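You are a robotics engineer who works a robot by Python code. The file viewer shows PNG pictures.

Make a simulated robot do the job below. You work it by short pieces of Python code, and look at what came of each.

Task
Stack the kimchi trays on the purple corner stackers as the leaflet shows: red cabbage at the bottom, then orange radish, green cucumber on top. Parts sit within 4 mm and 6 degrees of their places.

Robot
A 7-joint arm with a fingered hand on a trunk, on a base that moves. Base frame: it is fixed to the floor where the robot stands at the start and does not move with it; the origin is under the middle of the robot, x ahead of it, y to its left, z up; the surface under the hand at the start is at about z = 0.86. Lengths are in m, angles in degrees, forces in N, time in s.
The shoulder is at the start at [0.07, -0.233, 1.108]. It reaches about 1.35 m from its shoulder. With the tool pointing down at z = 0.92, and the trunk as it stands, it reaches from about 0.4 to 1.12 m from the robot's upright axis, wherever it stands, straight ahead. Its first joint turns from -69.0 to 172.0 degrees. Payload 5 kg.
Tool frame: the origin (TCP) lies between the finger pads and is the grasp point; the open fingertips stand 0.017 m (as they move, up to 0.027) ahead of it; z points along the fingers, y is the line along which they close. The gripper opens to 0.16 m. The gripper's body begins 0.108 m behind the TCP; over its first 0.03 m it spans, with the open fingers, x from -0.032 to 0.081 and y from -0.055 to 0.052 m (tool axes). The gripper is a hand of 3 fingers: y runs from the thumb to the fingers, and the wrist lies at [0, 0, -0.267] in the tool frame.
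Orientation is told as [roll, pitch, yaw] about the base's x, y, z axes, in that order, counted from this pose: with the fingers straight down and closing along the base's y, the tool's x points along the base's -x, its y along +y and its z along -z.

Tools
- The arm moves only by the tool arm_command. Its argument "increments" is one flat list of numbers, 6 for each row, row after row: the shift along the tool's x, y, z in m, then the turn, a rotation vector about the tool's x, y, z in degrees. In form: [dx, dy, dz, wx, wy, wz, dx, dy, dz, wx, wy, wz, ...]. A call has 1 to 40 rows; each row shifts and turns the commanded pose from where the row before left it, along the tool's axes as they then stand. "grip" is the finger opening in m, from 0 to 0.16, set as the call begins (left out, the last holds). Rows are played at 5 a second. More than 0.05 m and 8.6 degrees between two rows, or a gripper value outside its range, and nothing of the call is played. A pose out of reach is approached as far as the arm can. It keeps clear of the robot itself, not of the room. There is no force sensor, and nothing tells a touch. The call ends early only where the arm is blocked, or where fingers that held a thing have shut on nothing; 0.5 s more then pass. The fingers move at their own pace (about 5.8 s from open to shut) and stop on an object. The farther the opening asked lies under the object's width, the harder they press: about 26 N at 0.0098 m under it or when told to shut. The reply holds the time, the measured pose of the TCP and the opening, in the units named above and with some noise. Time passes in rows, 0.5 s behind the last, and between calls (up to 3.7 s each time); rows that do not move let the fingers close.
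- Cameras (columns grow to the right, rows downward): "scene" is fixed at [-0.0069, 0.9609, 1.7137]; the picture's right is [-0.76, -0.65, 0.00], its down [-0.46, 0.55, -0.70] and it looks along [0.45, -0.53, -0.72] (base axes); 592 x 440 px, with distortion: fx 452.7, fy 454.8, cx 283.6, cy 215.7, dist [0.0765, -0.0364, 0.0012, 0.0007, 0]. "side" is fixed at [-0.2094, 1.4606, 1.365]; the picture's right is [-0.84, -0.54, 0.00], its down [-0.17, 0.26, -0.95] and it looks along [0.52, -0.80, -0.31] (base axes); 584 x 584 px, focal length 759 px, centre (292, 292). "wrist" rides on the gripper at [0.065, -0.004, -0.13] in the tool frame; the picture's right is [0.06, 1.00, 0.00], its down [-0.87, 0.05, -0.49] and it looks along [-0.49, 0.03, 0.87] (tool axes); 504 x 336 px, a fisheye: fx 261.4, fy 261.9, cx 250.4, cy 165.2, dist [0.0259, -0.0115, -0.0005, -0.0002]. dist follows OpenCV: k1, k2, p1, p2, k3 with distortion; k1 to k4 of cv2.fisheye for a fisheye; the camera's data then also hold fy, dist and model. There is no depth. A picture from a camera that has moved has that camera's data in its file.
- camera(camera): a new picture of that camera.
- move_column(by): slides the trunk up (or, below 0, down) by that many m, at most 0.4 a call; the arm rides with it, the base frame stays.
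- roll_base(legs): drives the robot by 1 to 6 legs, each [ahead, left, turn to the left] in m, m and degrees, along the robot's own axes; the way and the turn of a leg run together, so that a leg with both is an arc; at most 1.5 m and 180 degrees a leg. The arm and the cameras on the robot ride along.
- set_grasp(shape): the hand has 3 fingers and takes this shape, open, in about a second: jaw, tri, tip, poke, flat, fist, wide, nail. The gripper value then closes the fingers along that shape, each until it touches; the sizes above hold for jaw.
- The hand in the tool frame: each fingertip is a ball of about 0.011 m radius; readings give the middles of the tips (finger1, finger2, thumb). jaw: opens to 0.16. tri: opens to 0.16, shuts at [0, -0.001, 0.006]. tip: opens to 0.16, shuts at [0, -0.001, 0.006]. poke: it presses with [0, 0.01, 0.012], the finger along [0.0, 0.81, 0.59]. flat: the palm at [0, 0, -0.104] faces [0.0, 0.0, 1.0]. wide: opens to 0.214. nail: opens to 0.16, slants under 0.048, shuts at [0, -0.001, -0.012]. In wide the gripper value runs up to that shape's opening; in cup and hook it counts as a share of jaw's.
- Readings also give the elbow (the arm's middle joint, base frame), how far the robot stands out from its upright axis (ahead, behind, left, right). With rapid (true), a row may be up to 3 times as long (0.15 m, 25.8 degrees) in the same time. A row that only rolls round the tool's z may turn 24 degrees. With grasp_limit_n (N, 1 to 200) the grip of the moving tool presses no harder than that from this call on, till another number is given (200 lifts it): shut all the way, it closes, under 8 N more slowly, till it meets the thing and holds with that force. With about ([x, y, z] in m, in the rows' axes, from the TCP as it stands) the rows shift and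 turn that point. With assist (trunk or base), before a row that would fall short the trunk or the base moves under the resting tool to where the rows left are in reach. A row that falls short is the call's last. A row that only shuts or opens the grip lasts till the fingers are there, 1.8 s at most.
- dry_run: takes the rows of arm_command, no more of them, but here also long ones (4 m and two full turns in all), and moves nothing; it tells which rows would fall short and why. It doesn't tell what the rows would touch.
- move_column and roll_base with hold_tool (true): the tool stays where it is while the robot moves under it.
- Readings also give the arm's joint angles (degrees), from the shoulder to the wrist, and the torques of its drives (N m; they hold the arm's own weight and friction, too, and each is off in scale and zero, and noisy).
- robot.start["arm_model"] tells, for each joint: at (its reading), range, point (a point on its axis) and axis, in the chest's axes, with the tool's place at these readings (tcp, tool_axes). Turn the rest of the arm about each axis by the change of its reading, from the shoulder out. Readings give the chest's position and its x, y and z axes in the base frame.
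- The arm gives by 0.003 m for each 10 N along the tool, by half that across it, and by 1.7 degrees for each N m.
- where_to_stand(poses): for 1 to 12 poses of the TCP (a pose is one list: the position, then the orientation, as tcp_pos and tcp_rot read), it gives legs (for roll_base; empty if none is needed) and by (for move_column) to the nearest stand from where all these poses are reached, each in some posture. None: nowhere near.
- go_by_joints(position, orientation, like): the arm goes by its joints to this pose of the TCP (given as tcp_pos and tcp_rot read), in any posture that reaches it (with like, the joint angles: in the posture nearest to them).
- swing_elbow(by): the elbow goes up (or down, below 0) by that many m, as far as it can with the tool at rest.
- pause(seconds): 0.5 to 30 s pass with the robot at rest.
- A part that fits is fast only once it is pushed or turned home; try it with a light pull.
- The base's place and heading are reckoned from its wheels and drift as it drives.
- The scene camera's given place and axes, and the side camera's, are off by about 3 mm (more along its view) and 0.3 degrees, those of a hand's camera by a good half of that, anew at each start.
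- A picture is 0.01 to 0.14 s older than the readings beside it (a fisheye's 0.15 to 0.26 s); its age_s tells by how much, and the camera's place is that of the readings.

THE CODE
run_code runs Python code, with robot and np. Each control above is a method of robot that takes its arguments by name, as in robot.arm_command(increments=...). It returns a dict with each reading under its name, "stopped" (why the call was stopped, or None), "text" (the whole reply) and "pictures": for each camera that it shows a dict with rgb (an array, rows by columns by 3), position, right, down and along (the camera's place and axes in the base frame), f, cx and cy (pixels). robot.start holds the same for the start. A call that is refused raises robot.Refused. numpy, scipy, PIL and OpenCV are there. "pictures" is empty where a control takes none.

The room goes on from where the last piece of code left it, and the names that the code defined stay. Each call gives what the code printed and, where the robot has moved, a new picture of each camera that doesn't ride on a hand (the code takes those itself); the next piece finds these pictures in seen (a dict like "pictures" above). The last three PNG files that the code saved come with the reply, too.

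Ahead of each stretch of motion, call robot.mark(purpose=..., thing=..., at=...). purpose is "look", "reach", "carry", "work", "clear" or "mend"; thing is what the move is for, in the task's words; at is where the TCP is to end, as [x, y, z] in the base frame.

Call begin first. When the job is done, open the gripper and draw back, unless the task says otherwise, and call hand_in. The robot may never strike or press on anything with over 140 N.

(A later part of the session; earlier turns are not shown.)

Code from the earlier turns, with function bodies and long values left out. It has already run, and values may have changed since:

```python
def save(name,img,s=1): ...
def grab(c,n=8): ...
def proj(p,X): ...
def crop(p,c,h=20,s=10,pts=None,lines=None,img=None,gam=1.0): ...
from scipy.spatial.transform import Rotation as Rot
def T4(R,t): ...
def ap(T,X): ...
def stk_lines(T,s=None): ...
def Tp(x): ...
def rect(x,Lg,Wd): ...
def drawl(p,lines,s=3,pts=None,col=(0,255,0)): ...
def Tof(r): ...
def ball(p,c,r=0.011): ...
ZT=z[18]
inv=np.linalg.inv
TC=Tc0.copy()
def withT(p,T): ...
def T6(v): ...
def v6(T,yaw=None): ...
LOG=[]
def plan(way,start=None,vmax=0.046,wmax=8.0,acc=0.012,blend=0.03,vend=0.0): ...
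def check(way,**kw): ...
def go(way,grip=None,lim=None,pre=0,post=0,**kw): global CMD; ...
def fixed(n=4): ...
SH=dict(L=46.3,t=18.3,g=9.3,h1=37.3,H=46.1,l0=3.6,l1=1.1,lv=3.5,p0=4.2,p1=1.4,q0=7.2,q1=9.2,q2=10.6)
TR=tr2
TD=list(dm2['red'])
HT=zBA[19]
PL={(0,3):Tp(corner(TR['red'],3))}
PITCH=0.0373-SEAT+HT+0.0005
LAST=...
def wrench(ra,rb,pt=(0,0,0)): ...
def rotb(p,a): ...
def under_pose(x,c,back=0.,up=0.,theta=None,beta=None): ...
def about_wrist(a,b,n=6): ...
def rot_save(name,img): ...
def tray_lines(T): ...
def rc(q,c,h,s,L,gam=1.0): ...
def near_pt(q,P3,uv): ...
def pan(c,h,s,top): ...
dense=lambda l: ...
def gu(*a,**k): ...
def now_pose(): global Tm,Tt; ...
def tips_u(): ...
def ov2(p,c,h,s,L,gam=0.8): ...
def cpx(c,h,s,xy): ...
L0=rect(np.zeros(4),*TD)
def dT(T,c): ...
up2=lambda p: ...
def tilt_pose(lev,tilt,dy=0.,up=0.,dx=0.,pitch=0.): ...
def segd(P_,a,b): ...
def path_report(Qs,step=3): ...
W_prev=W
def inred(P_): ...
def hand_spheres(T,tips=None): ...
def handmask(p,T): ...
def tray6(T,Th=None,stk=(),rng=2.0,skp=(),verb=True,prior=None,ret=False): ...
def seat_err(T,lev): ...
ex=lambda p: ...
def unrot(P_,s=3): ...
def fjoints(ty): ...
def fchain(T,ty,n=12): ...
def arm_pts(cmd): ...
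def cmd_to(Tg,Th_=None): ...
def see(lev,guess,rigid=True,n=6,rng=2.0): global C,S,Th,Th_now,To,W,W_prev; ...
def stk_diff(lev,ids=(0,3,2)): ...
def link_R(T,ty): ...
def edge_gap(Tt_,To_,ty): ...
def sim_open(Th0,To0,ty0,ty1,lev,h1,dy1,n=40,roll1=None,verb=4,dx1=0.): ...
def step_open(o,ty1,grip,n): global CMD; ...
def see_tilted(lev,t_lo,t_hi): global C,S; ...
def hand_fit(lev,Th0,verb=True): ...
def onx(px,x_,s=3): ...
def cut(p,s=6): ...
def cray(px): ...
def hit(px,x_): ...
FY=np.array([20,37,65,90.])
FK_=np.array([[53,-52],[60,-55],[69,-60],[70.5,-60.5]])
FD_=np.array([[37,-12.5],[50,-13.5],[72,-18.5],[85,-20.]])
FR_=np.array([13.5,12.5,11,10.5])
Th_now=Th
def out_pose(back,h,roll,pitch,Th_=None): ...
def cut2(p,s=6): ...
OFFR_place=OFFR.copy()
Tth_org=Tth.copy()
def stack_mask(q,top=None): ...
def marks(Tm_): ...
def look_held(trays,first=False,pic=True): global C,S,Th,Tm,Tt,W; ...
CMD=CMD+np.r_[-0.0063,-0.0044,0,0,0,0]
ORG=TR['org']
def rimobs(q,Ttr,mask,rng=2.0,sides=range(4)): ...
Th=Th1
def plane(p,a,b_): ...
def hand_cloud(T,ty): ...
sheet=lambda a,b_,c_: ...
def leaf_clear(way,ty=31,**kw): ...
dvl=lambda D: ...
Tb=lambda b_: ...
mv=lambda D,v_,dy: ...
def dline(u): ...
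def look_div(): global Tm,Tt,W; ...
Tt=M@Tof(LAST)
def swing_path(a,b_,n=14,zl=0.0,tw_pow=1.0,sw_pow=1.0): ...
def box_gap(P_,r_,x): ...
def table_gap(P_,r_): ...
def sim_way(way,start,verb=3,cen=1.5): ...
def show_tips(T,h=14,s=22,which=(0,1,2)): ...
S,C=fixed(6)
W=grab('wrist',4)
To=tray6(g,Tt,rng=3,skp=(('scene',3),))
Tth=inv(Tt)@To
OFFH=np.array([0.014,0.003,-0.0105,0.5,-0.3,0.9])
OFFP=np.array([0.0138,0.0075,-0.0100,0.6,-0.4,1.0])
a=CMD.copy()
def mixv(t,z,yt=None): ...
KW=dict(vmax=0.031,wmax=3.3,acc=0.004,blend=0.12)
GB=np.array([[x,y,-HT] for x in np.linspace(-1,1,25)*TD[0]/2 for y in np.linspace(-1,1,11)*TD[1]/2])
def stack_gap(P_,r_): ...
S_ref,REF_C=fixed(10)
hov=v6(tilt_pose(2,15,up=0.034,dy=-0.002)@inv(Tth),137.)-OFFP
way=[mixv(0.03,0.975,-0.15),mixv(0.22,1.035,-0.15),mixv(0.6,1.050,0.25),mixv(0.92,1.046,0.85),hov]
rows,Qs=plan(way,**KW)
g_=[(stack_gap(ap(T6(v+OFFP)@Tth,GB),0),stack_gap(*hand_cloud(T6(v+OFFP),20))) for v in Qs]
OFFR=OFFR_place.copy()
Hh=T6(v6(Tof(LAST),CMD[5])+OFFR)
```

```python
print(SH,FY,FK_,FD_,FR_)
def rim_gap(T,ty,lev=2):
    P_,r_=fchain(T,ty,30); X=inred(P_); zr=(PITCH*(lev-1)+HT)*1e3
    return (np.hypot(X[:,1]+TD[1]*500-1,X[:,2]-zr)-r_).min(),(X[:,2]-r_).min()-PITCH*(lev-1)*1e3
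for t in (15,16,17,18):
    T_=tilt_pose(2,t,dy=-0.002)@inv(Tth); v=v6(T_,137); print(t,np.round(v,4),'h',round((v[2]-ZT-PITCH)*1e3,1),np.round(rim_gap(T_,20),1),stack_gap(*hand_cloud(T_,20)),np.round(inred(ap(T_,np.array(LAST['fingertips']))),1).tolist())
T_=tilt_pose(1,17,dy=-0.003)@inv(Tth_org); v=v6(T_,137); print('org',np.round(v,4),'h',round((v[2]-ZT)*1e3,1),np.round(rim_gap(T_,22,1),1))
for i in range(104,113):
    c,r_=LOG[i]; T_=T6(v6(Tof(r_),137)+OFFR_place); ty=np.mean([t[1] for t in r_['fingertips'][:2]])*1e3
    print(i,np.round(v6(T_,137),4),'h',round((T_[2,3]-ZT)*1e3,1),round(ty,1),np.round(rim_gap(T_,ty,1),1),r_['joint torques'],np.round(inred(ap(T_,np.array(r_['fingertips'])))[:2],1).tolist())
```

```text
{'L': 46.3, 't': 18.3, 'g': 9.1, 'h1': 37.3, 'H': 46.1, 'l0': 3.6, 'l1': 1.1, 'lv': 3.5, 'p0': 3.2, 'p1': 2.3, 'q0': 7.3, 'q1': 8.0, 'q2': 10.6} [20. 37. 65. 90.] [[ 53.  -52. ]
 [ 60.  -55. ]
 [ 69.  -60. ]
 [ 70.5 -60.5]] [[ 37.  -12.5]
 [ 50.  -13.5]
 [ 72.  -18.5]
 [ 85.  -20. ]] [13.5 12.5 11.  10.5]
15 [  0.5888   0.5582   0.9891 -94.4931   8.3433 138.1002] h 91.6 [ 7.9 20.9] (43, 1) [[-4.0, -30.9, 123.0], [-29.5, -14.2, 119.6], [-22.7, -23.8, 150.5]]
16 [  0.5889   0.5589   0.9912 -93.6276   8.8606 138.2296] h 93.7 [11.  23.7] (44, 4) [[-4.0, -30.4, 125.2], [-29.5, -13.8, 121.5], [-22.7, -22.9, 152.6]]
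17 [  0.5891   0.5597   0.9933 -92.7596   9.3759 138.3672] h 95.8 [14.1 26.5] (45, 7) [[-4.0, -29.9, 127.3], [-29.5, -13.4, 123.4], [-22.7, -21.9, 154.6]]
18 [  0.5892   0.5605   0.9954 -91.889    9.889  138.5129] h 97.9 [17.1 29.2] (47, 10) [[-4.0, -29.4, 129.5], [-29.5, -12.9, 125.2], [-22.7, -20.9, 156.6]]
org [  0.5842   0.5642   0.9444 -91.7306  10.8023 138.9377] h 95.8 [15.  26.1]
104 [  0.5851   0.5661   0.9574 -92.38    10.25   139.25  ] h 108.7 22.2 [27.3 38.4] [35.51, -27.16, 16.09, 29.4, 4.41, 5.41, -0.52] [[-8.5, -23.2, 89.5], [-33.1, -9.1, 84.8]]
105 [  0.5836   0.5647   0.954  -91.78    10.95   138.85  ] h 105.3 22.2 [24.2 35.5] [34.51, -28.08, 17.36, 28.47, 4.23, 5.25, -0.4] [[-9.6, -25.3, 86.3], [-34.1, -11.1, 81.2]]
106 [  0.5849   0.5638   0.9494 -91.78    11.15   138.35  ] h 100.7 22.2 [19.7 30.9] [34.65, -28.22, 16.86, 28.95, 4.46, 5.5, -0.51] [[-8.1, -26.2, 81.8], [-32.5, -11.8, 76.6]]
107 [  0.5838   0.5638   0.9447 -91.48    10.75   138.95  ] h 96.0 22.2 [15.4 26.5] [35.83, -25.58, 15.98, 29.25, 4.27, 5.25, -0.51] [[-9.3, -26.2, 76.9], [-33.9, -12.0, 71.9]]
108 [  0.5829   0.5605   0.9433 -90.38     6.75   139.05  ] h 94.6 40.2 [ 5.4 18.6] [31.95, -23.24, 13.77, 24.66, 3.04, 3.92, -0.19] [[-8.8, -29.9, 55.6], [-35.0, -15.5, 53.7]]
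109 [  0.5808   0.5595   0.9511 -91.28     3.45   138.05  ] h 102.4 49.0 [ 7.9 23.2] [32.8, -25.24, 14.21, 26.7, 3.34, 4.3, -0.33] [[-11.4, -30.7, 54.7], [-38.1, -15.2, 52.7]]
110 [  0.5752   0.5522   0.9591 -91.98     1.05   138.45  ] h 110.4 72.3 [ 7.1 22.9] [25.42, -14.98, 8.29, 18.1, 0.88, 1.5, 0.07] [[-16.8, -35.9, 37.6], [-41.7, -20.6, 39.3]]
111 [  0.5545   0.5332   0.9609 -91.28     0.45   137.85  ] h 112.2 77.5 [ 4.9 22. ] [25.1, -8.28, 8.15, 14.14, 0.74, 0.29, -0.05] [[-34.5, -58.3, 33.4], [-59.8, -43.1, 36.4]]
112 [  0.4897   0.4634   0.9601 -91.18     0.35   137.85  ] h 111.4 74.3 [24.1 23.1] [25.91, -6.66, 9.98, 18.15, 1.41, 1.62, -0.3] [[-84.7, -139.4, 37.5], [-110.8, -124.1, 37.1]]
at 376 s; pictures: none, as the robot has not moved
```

```python
def tp2(tilt,dy=0.,up=0.,dx=0.): return Tp(ORG)@inv(Tp(TR['red']+[0,0,PITCH,0]))@tilt_pose(2,tilt,dy=dy,up=up,dx=dx)
def err2(T):
    X=inv(Tp(ORG+[0,0,PITCH,0]))@T; e=Rot.from_matrix(X[:3,:3]).as_euler('xyz',degrees=True); B=(ap(X,L0[:4]-[0,0,HT])-(L0[:4]-[0,0,HT]))*1e3
    print('  vs orange: tilt %.2f pitch %.2f yaw %.2f'%(-e[0],e[1],e[2]),{n:np.round(b_,1).tolist() for n,b_ in zip(('FL','FR','NR','NL'),B)}); return B,e
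def see2(guess,rigid=True,n=8,rng=2.0):
    global S,C,W,W_prev,To,Th,Th_now
    W_prev=W; S,C=fixed(n); W=grab('wrist',3); Hh=T6(v6(Tof(LAST),CMD[5])+OFFR)
    Ta=tray6(guess,Hh,rng=rng,skp=(('scene',1),)); err2(Ta); Tb=tray6(Ta,Hh,rng=1.5,skp=(('scene',1),('scene',3))); err2(Tb)
    q_=Rot.from_matrix([Ta[:3,:3],Tb[:3,:3]]).mean().as_matrix(); To=T4(q_,(Ta[:3,3]+Tb[:3,3])/2)
    Th=To@inv(Tth) if rigid else Hh; Th_now=Th; print('hand minus reading',np.round((v6(Th,CMD[5])-v6(Tof(LAST),CMD[5]))*[1e3,1e3,1e3,1,1,1],2))
    ims=[]
    for i in (0,3,2,1):
        g=PL[(1,i)]; ims.append(np.vstack([crop(p,proj(p,ap(g,[.02,.02,.04]))[0],30,7,gam=0.7) for p in (S,C)]))
    save('a.png',np.hstack(ims)); save('c.png',np.hstack([up2(W_prev),up2(W)])); return err2(To)
see2(To)
Tn=tp2(17,dy=-0.003,up=0.0135); v=cmd_to(Tn@inv(Tth)); print(v-CMD)
r=go([CMD+(v-CMD)*[.75,.75,.5,.75,.75,.75],v],vmax=0.006,wmax=0.8,acc=0.002,blend=0.008,post=2)
B,e=see2(Tn)
```

```text
change [-0.08  0.2   0.08  0.01 -0.01  0.08] [('si', 0, 14, -0.04), ('si', 1, 10, 0.04), ('si', 2, 10, 0.2), ('si', 3, 28, -0.09), ('sc', 0, 11, -0.17), ('sc', 2, 15, -0.2), ('sc', 3, 26, 0.09)]
  vs orange: tilt 15.68 pitch -0.52 yaw -0.44 {'FL': [6.4, -5.6, 35.4], 'FR': [4.6, 1.5, 87.3], 'NR': [4.6, 5.1, 83.1], 'NL': [6.5, -2.1, 31.3]}
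change [-1.03  1.18  0.94  0.07  0.04  0.05] [('si', 0, 14, 0.13), ('si', 1, 11, -0.01), ('si', 2, 9, -0.01), ('si', 3, 28, -0.01), ('sc', 0, 11, -0.18), ('sc', 2, 15, -0.01)]
  vs orange: tilt 15.61 pitch -0.47 yaw -0.41 {'FL': [5.3, -4.0, 35.9], 'FR': [3.6, 3.0, 87.5], 'NR': [3.6, 6.3, 83.8], 'NL': [5.4, -0.8, 32.2]}
hand minus reading [14.31  7.32 -7.52  0.81  0.5   0.73]
  vs orange: tilt 15.65 pitch -0.49 yaw -0.43 {'FL': [5.9, -4.8, 35.7], 'FR': [4.1, 2.3, 87.4], 'NR': [4.1, 5.7, 83.4], 'NL': [5.9, -1.4, 31.7]}
[-0.0042  0.0022 -0.0172  1.427   0.2879  0.644 ]
8 rows t 377.9 stop None tcp [  0.5757   0.552    1.0157 -93.6      8.9    137.6   ] err mm/deg [ 4.95 -0.86 -0.24  0.07 -0.13 -0.14] gap 0.0111
  q [41.1, 11.2, -85.7, 84.5, 11.3, 7.7, -145.7] tq [49.51, -15.91, 21.42, 22.93, 5.57, 3.89, -0.33] elbow [0.0478, -0.0146, 1.103] trunk [-0.911, 0.029]
  tips [[0.0152, 0.0203, 0.0049], [-0.0154, 0.0193, 0.006], [-0.0003, -0.01, 0.0036]]
change [ 0.02  0.04 -1.02  0.16  0.16  0.02] [('si', 0, 14, -0.18), ('si', 1, 10, 0.0), ('si', 2, 10, 0.1), ('si', 3, 28, -0.1), ('sc', 0, 11, 0.0), ('sc', 2, 15, -0.09), ('sc', 3, 26, 0.09)]
  vs orange: tilt 16.84 pitch 0.15 yaw -0.03 {'FL': [-0.1, -3.3, 12.1], 'FR': [-0.0, 5.0, 67.7], 'NR': [-0.0, 5.2, 68.9], 'NL': [-0.1, -3.0, 13.4]}
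change [-0.84  0.95  0.77  0.07  0.02  0.04] [('si', 0, 14, 0.01), ('si', 1, 10, -0.04), ('si', 2, 10, 0.01), ('si', 3, 28, 0.01), ('sc', 0, 11, 0.02), ('sc', 2, 15, -0.01)]
  vs orange: tilt 16.78 pitch 0.19 yaw 0.00 {'FL': [-1.0, -1.9, 12.6], 'FR': [-0.8, 6.2, 67.9], 'NR': [-0.8, 6.2, 69.4], 'NL': [-1.0, -2.0, 14.1]}
hand minus reading [12.91  8.28 -9.49  0.76  0.23  0.65]
  vs orange: tilt 16.81 pitch 0.17 yaw -0.01 {'FL': [-0.5, -2.6, 12.3], 'FR': [-0.4, 5.6, 67.8], 'NR': [-0.4, 5.7, 69.2], 'NL': [-0.5, -2.5, 13.7]}
at 378 s; pictures: scene, side, a.png, c.png
```

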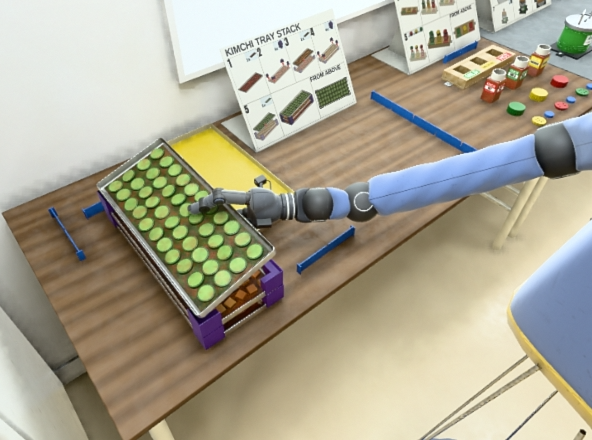

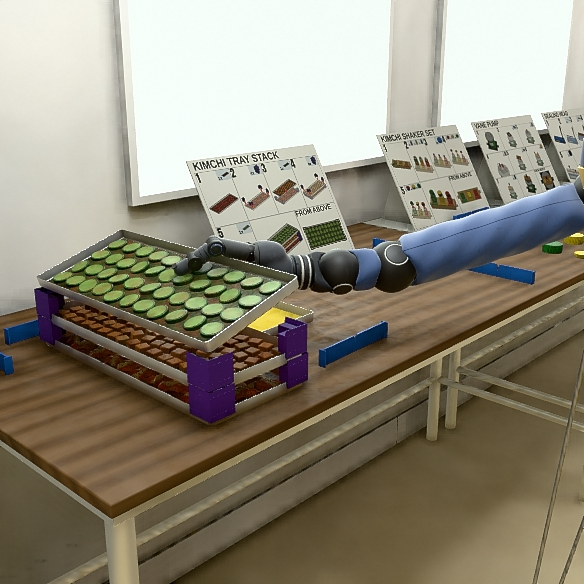

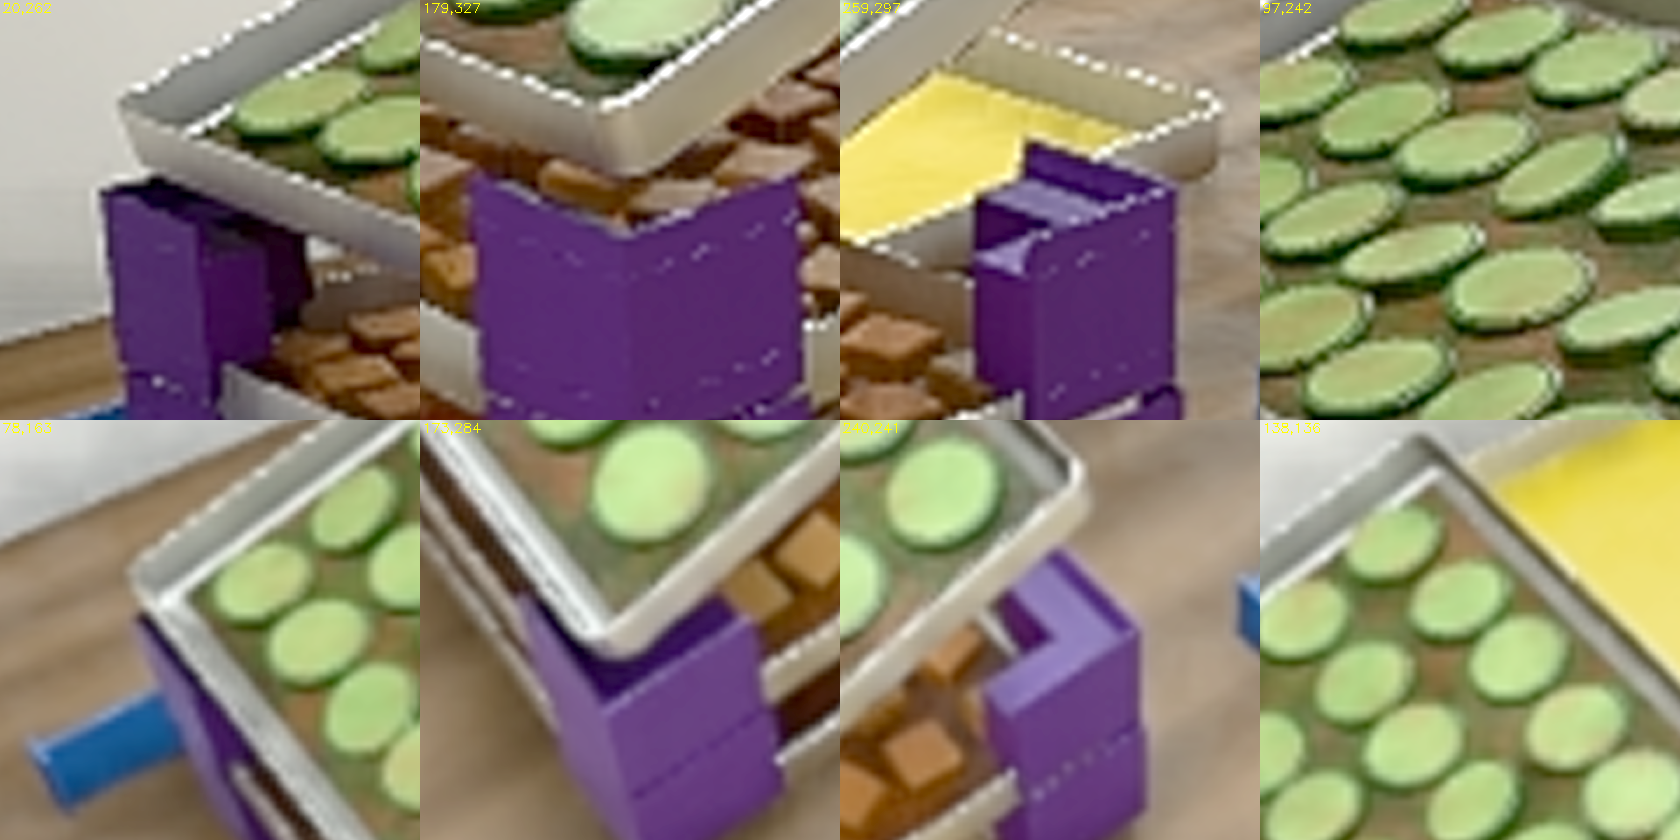

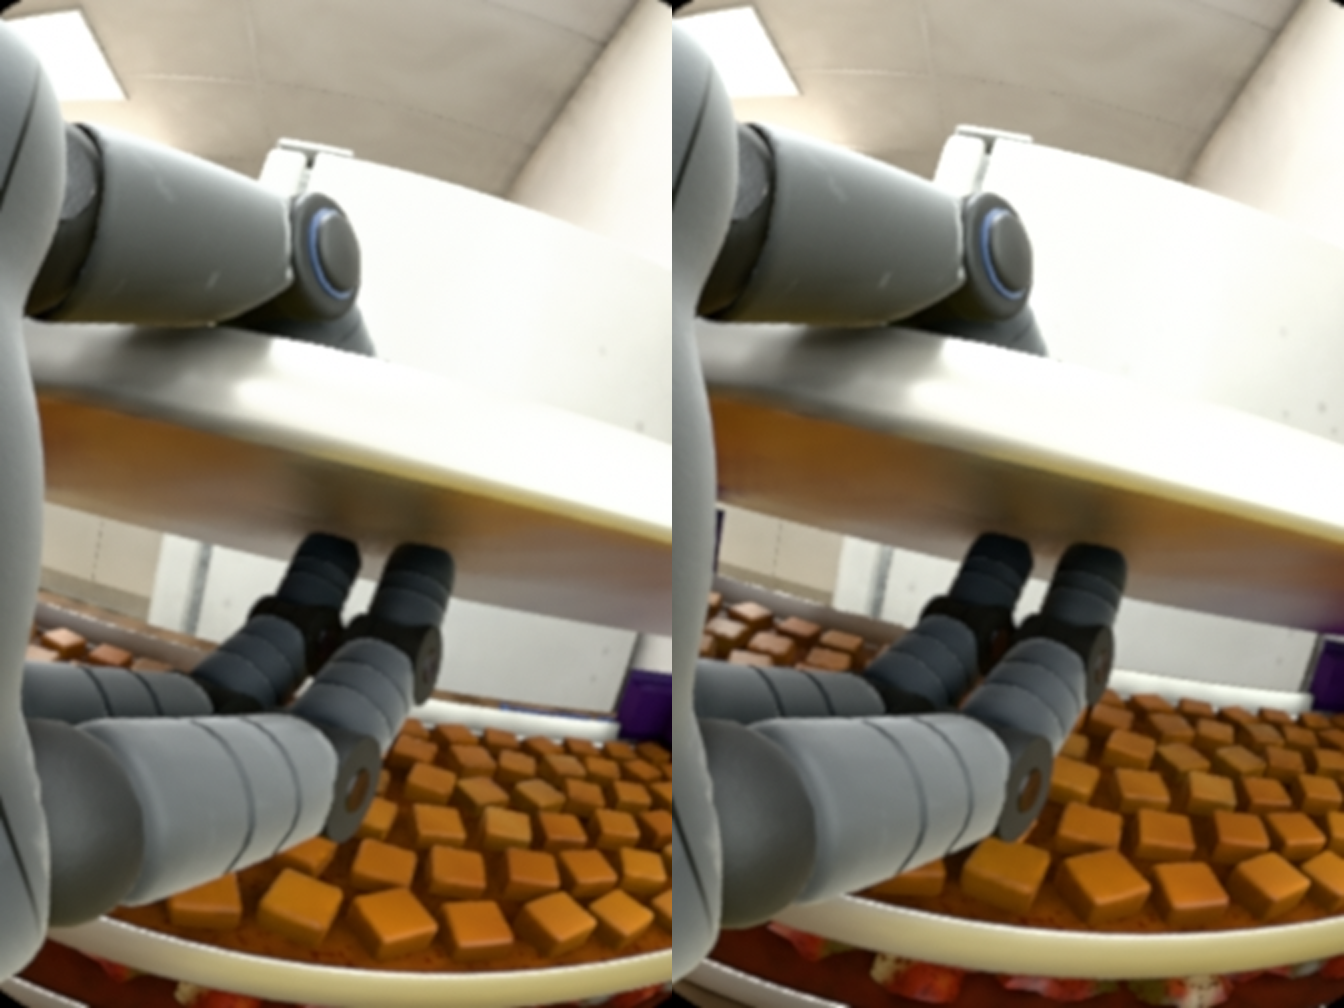

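```python
r_a=LAST
Tn=tp2(16.9,dy=-0.0028,up=0.0048,dx=-0.0003); v=cmd_to(Tn@inv(Tth)); print(v-CMD)
r=go([v],vmax=0.003,wmax=0.8,acc=0.0015,post=2); print(wrench(r_a,r))
B,e=see2(Tn)
ims=[]
def sdiff(ids=(0,3,2)):
    ims=[]
    for i in ids:
        g=PL[(1,i)]; c_=proj(S,ap(g,[.02,.02,.015]))[0]; ims.append(np.vstack([crop(p,c_,32,8,gam=0.6,lines=stk_lines(g)[:2]+stk_lines(g)[3:6]) for p in (S_ref,S)]))
    save('b.png',np.hstack(ims))
sdiff()
```

```text
[ 0.0001 -0.0001 -0.0081 -0.0119  0.1931  0.0083]
7 rows t 379.4 stop None tcp [  0.5752   0.5518   1.0074 -93.6      8.9    137.6   ] err mm/deg [ 4.32 -0.95 -0.43  0.08 -0.32 -0.15] gap 0.0111
  q [40.7, 11.1, -85.8, 83.8, 11.5, 8.3, -145.9] tq [48.98, -16.56, 21.92, 22.02, 5.53, 3.9, -0.31] elbow [0.0404, -0.0142, 1.1002] trunk [-0.911, 0.029]
  tips [[0.0152, 0.0203, 0.0049], [-0.0154, 0.0193, 0.006], [-0.0003, -0.01, 0.0036]]
(array([-3.1, -1.2,  1.8]), array([-0.4 ,  0.36, -0.4 ]))
change [-0.98 -0.47 -0.4   0.01  0.06 -0.08] [('si', 0, 14, -0.2), ('si', 1, 10, 0.0), ('si', 2, 10, 0.1), ('si', 3, 28, -0.09), ('sc', 0, 11, 0.08), ('sc', 2, 14, -0.09), ('sc', 3, 26, 0.09)]
  vs orange: tilt 16.89 pitch 0.03 yaw -0.10 {'FL': [-1.2, -3.7, 4.4], 'FR': [-1.4, 4.5, 60.1], 'NR': [-1.4, 5.3, 60.4], 'NL': [-1.2, -3.0, 4.7]}
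change [-0.84  0.94  0.8   0.09  0.02  0.03] [('si', 0, 14, -0.05), ('si', 1, 10, -0.08), ('si', 2, 10, -0.04), ('si', 3, 28, -0.0), ('sc', 0, 11, 0.08), ('sc', 2, 14, 0.02)]
  vs orange: tilt 16.79 pitch 0.06 yaw -0.08 {'FL': [-2.1, -2.5, 4.9], 'FR': [-2.2, 5.7, 60.3], 'NR': [-2.2, 6.3, 60.8], 'NL': [-2.1, -1.8, 5.5]}
hand minus reading [12.06  8.58 -9.31  0.73  0.35  0.57]
  vs orange: tilt 16.84 pitch 0.05 yaw -0.09 {'FL': [-1.6, -3.1, 4.7], 'FR': [-1.8, 5.1, 60.2], 'NR': [-1.8, 5.8, 60.6], 'NL': [-1.6, -2.4, 5.1]}
at 379 s; pictures: scene, side, a.png, c.png, b.png
```

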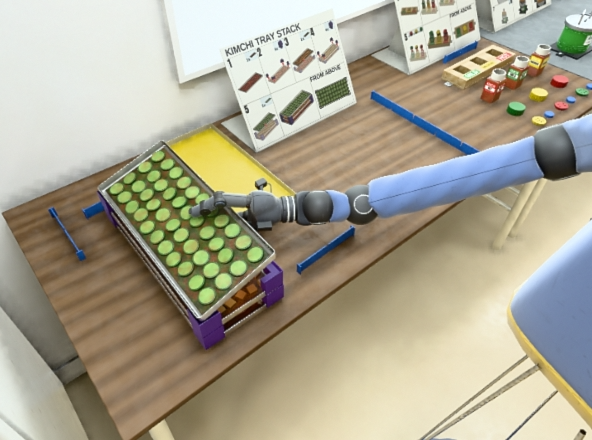

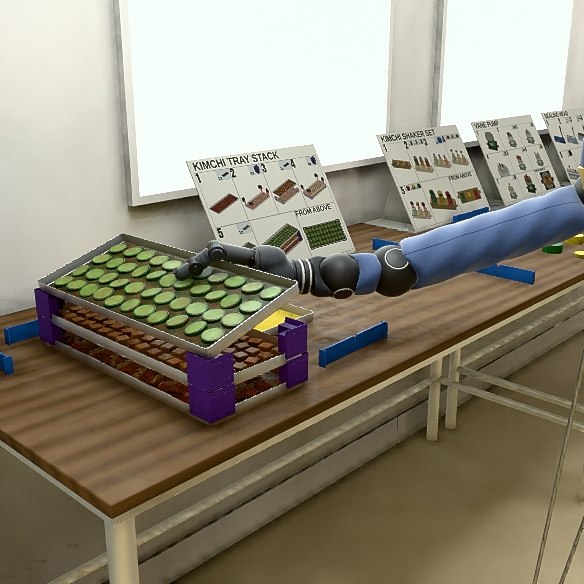

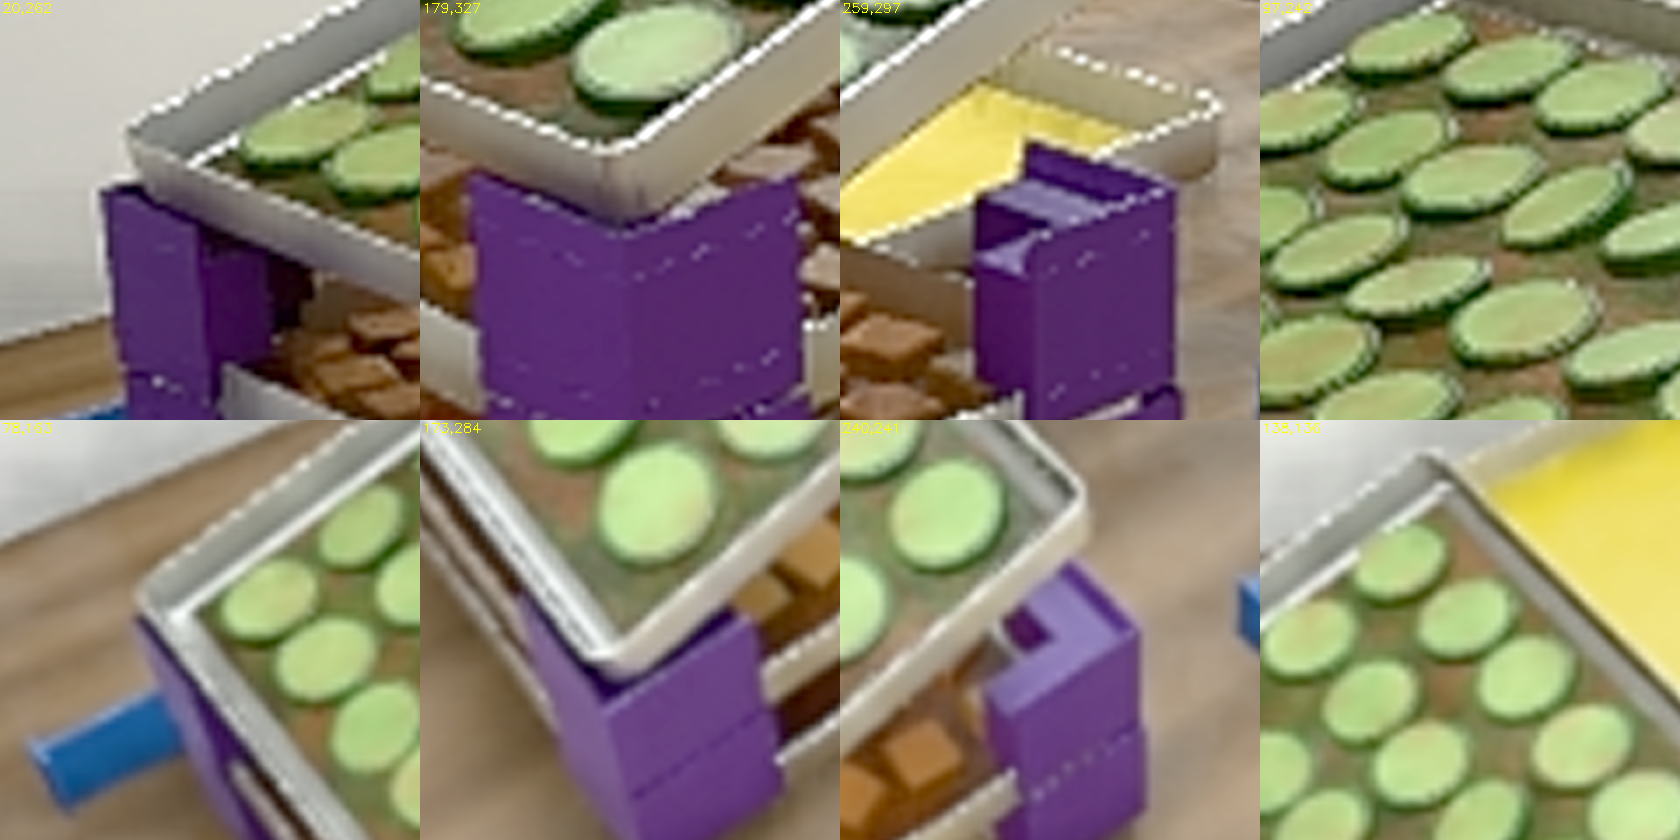

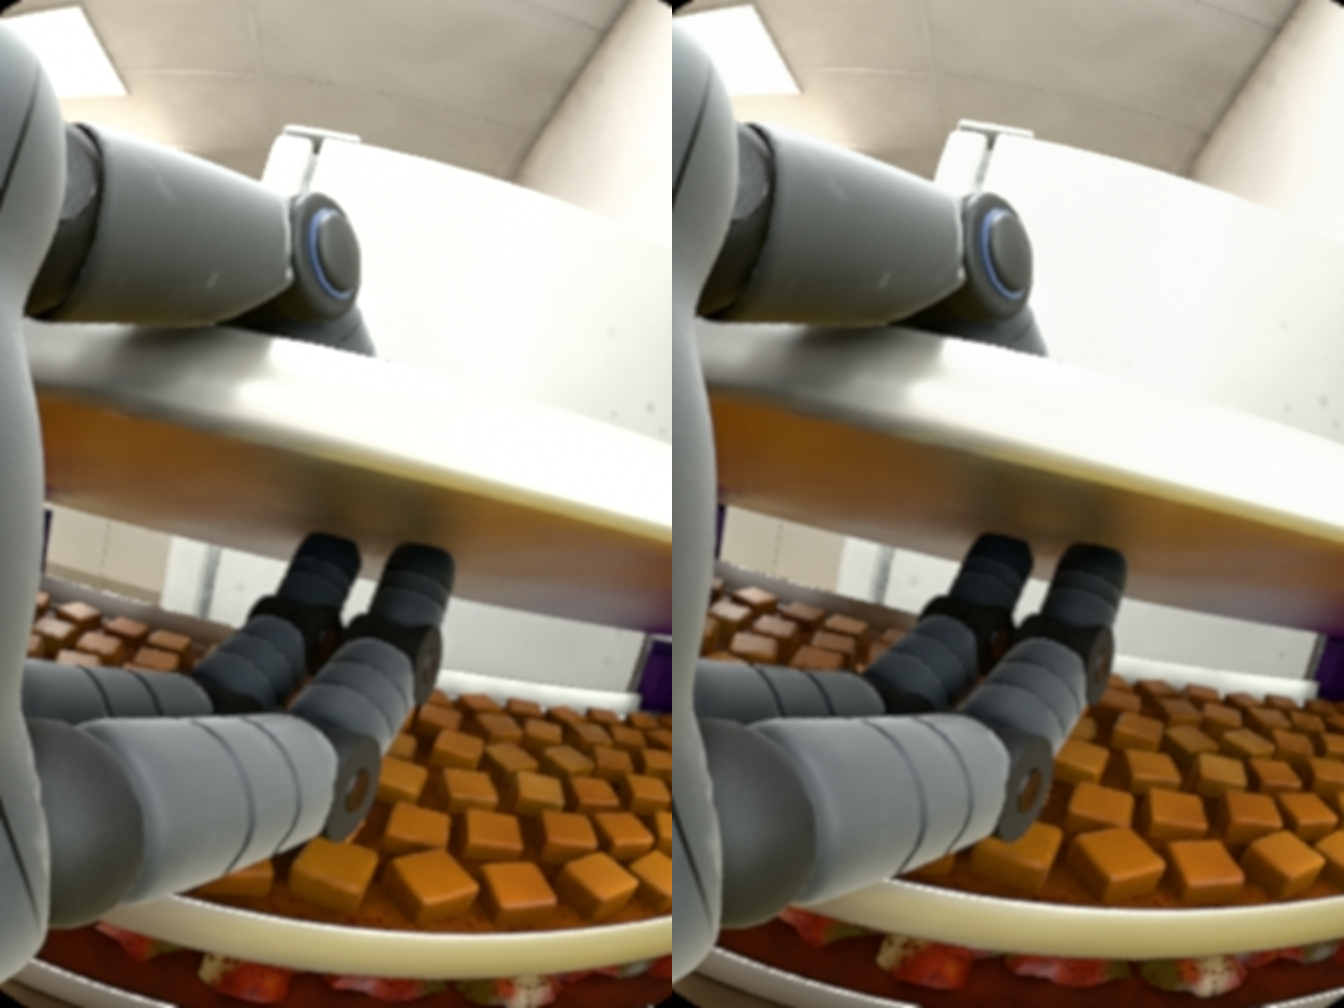

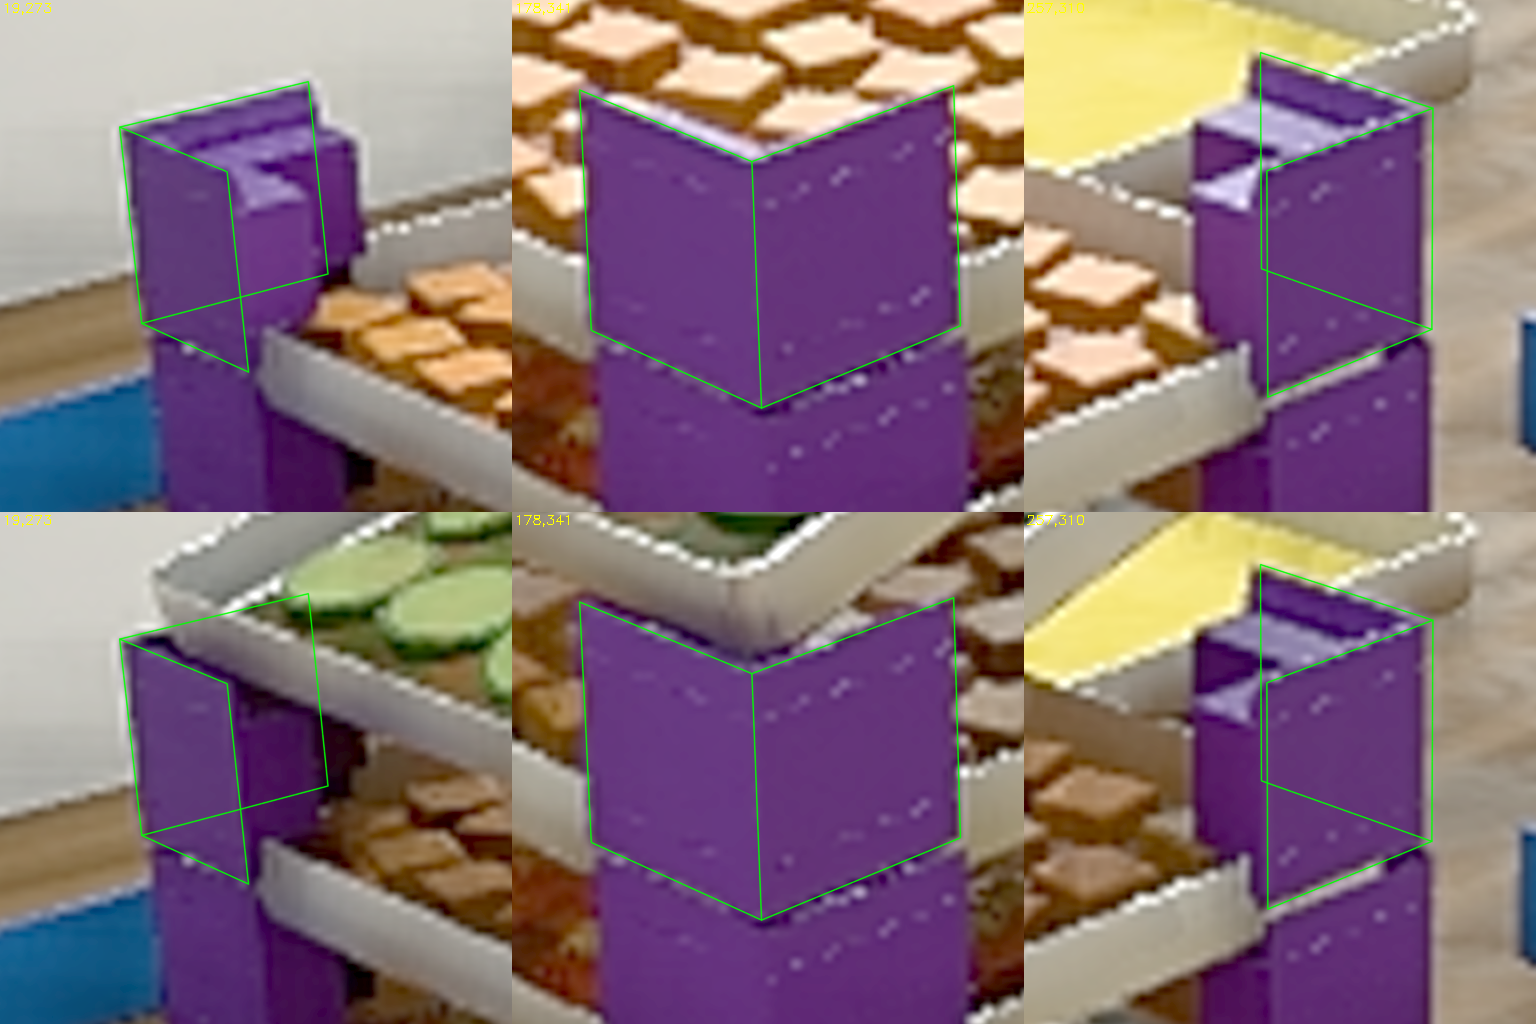

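```python
r_a=LAST
Tn=tp2(16.85,dy=-0.0026,up=-0.0003,dx=0.0005); v=cmd_to(Tn@inv(Tth)); print(v-CMD)
r=go([CMD+(v-CMD)*[.8,.8,.35,.8,.8,.8],v],vmax=0.002,wmax=0.8,acc=0.001,blend=0.002,post=2); print(wrench(r_a,r))
B,e=see2(Tn); sdiff(); hand_fit(2,Th);
```

```text
[ 0.0023 -0.0003 -0.0052 -0.0169  0.0475  0.0859]
7 rows t 380.9 stop None tcp [  0.5766   0.5516   1.0025 -93.6      8.9    137.6   ] err mm/deg [ 3.44 -0.89 -0.16  0.09 -0.37 -0.24] gap 0.0111
  q [40.7, 10.8, -85.9, 82.9, 11.6, 9.0, -145.8] tq [47.9, -16.6, 21.56, 21.29, 5.33, 3.9, -0.46] elbow [0.0457, -0.0093, 1.0982] trunk [-0.911, 0.029]
  tips [[0.0152, 0.0203, 0.0049], [-0.0154, 0.0193, 0.006], [-0.0003, -0.01, 0.0036]]
(array([-1.1, -0.7,  1.9]), array([-0.25,  0.43, -0.14]))
change [ 0.84 -0.88 -0.08  0.18 -0.08  0.05] [('si', 0, 14, -0.19), ('si', 1, 11, -0.01), ('si', 2, 10, 0.15), ('si', 3, 29, -0.09), ('sc', 0, 11, 0.08), ('sc', 2, 14, -0.09), ('sc', 3, 26, 0.1)]
  vs orange: tilt 16.67 pitch -0.07 yaw 0.07 {'FL': [1.3, -3.0, 0.4], 'FR': [1.4, 5.0, 55.4], 'NR': [1.4, 4.5, 54.9], 'NL': [1.3, -3.6, -0.1]}
change [-0.92  1.04  0.89  0.08  0.03  0.03] [('si', 0, 14, -0.08), ('si', 1, 11, -0.09), ('si', 2, 10, -0.02), ('si', 3, 29, 0.0), ('sc', 0, 11, 0.09), ('sc', 2, 14, 0.01)]
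  vs orange: tilt 16.59 pitch -0.03 yaw 0.09 {'FL': [0.3, -1.6, 1.0], 'FR': [0.6, 6.4, 55.7], 'NR': [0.6, 5.6, 55.4], 'NL': [0.3, -2.4, 0.7]}
hand minus reading [13.27  8.13 -9.29  0.49  0.33  0.71]
  vs orange: tilt 16.63 pitch -0.05 yaw 0.08 {'FL': [0.8, -2.3, 0.7], 'FR': [1.0, 5.7, 55.6], 'NR': [1.0, 5.0, 55.2], 'NL': [0.8, -3.0, 0.3]}
hand fit 0 [0. 0. 0. 0. 0. 0.] height 144.5 [-93.1   9.2 138.3]
at 381 s; pictures: scene, side, a.png, c.png, b.png
```

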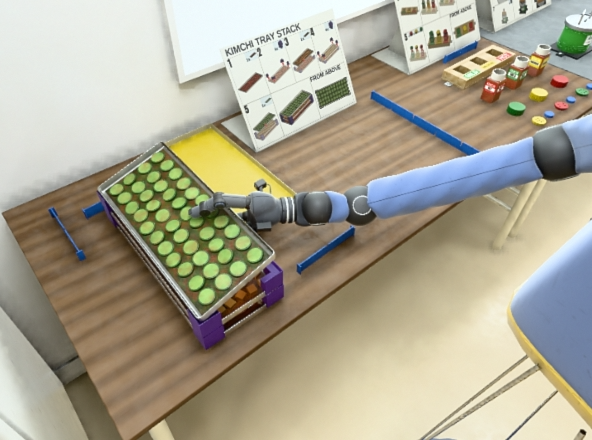

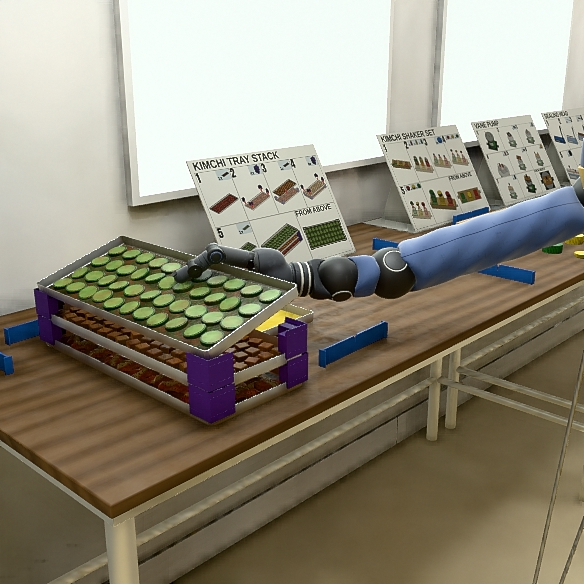

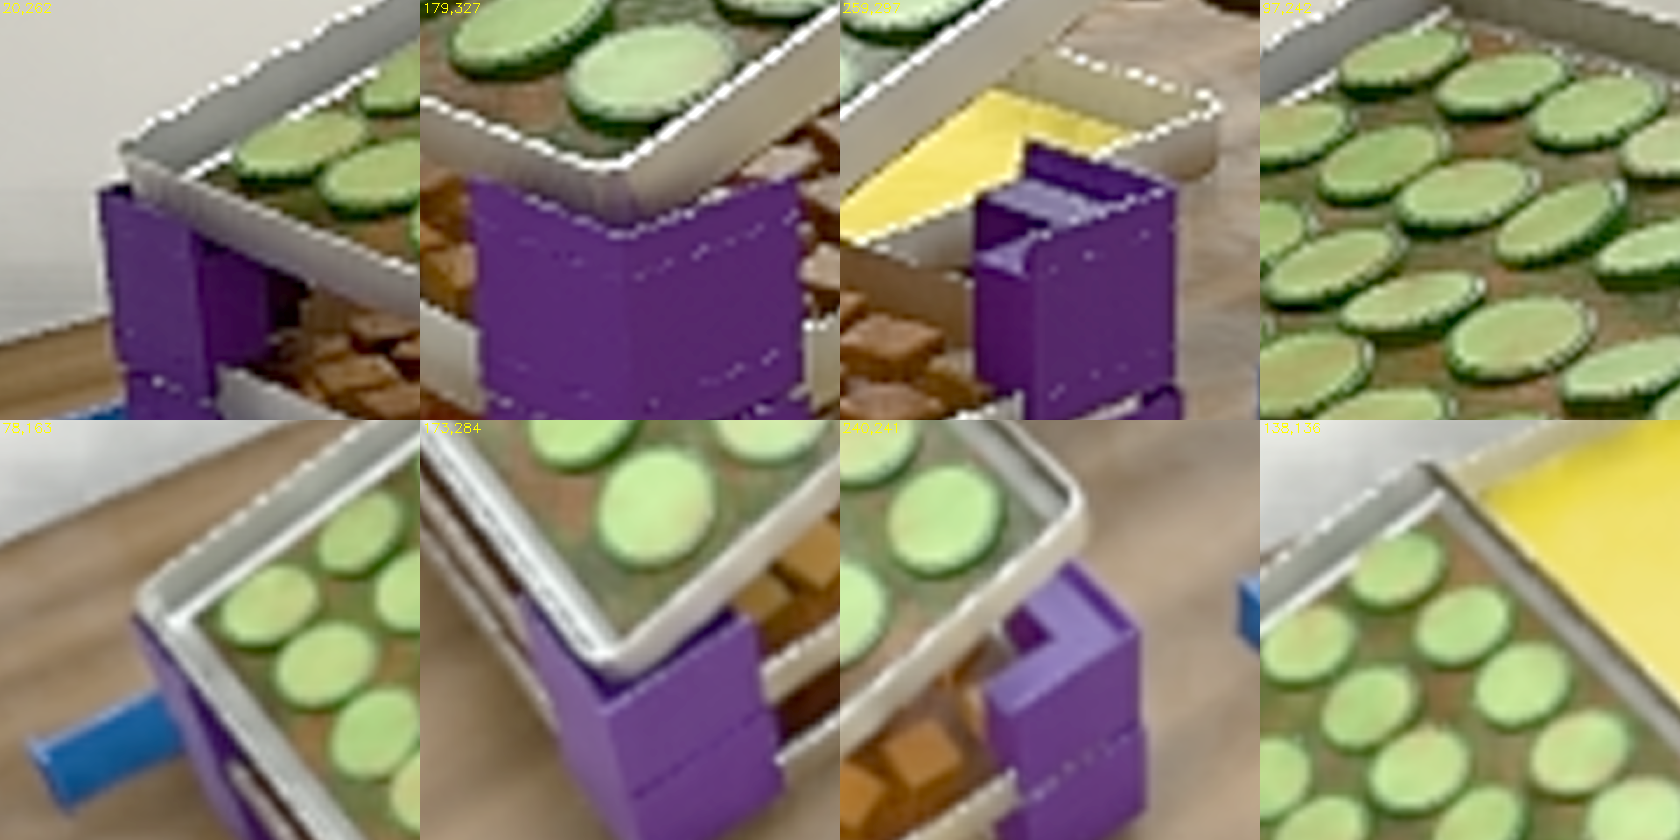

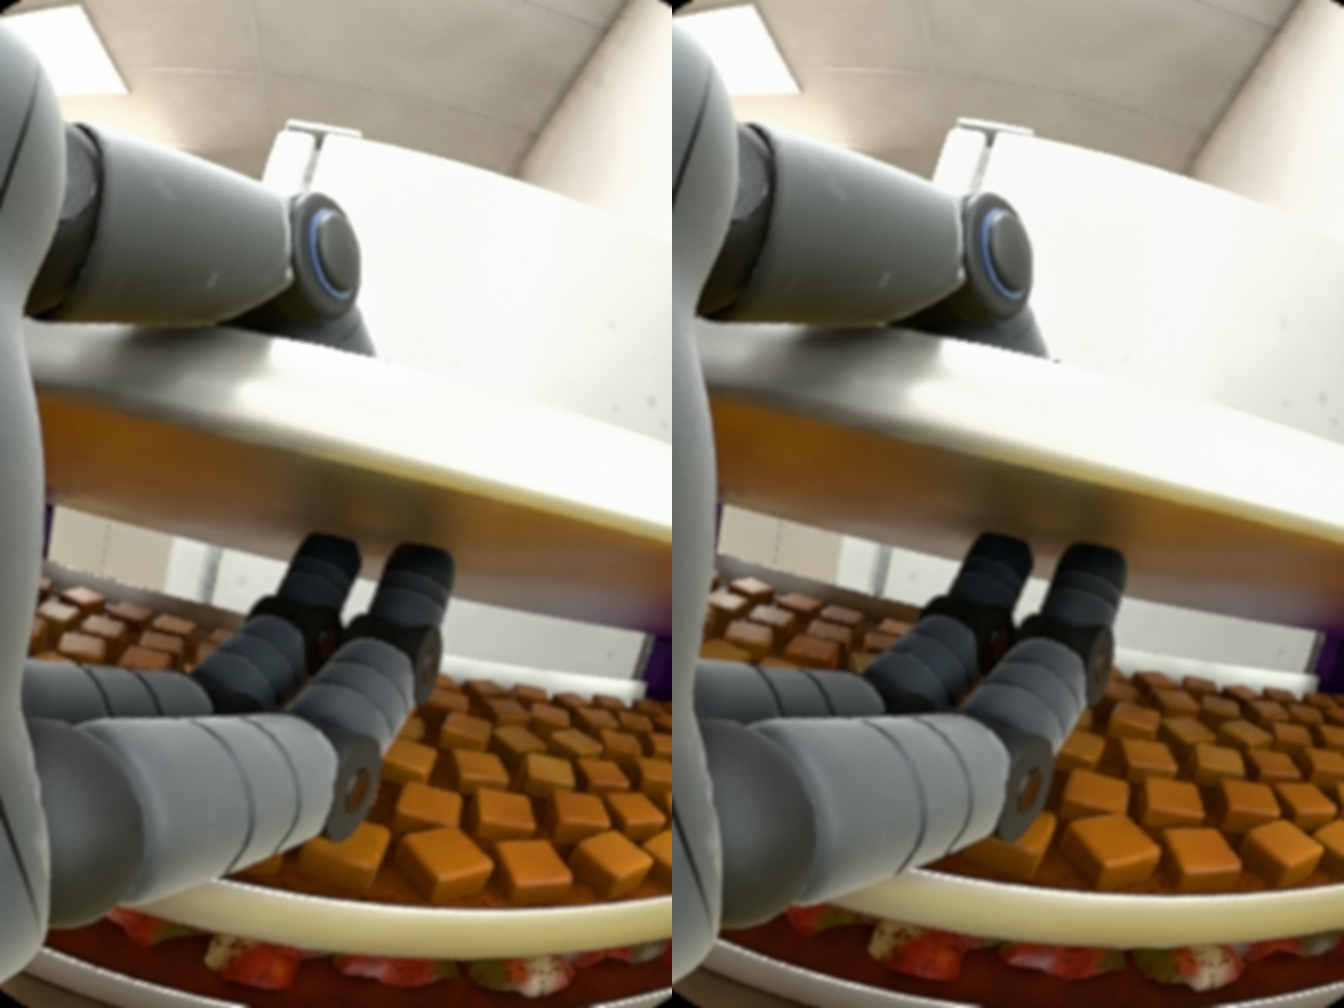

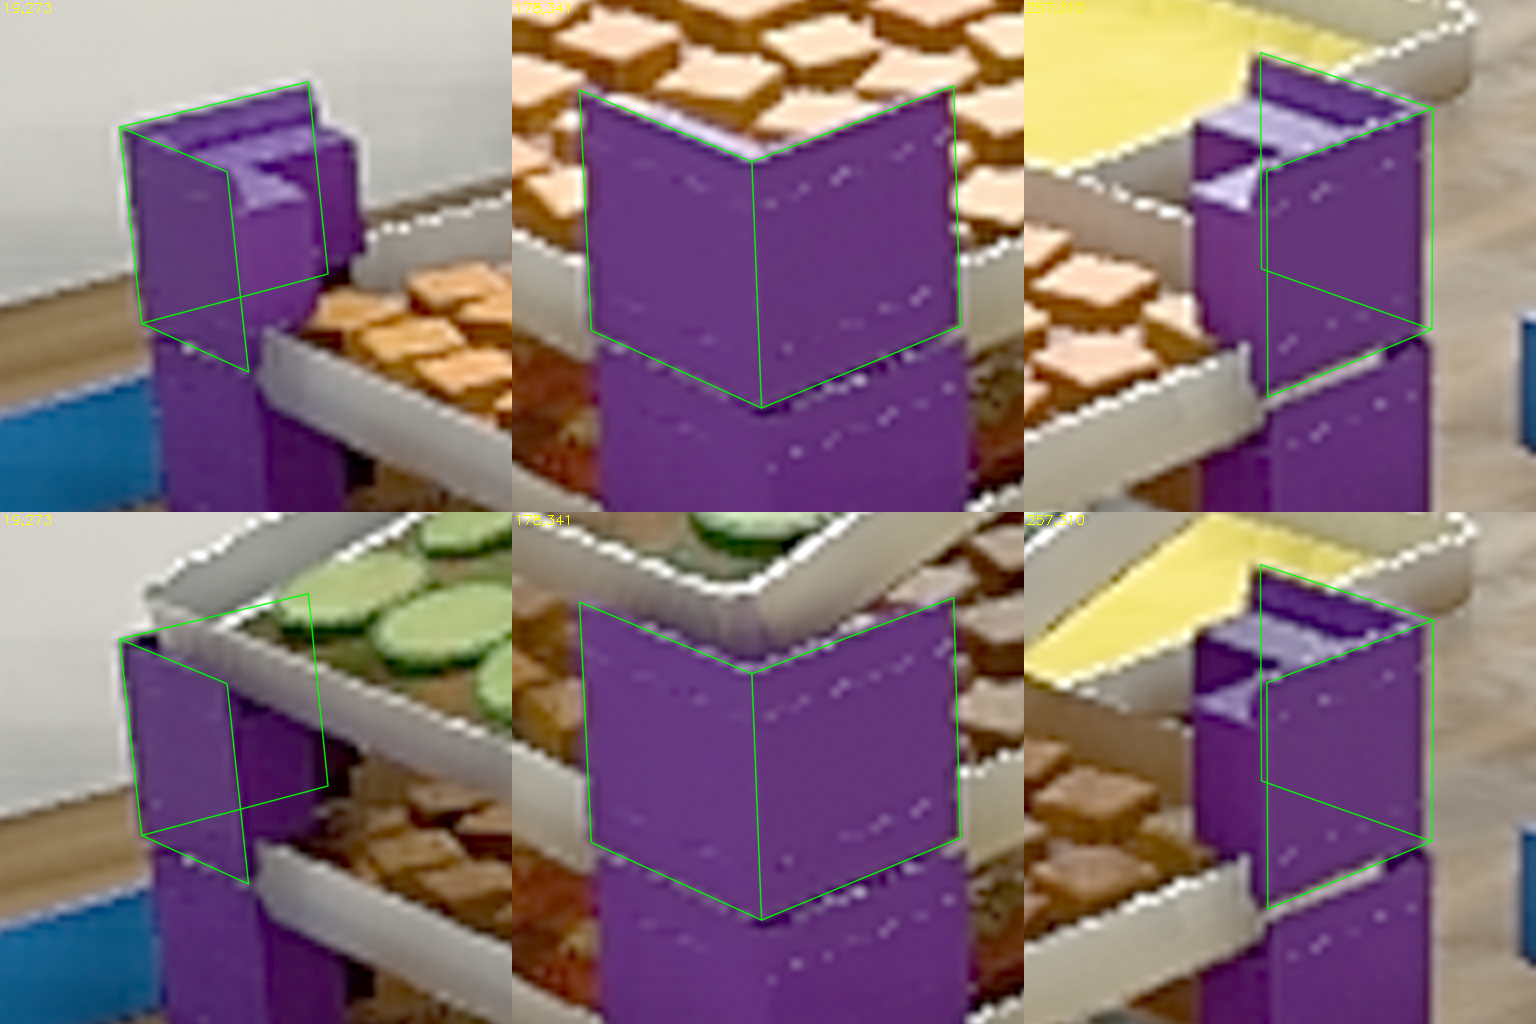

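```python
print(TR['org'],ORG)
def wlines(T_,To_,ty):
    q=withT(W,T_@TC); J_=fjoints(ty)
    ls=[rect(ORG,*TD),rect(ORG-[0,0,HT,0],*TD),rect(TR['red'],*TD),ap(To_,L0),ap(To_,L0-[0,0,HT])]+stk_lines(PL[(1,0)])+stk_lines(PL[(1,3)])
    ls+=[ball(q,ap(T_,[np.r_[x_,j]*1e-3])[0],rr*1e-3) for j,rr in zip(J_,FR_) for x_ in (15,)]
    return q,ls
q,ls=wlines(Th,To,20.3); save('a.png',np.ascontiguousarray(np.rot90(drawl(q,ls,4),-1))[500:])
```

```text
[  0.6162   0.5817   0.9172 -10.7728] [  0.6162   0.5817   0.9172 -10.7728]
at 381 s; pictures: a.png
```

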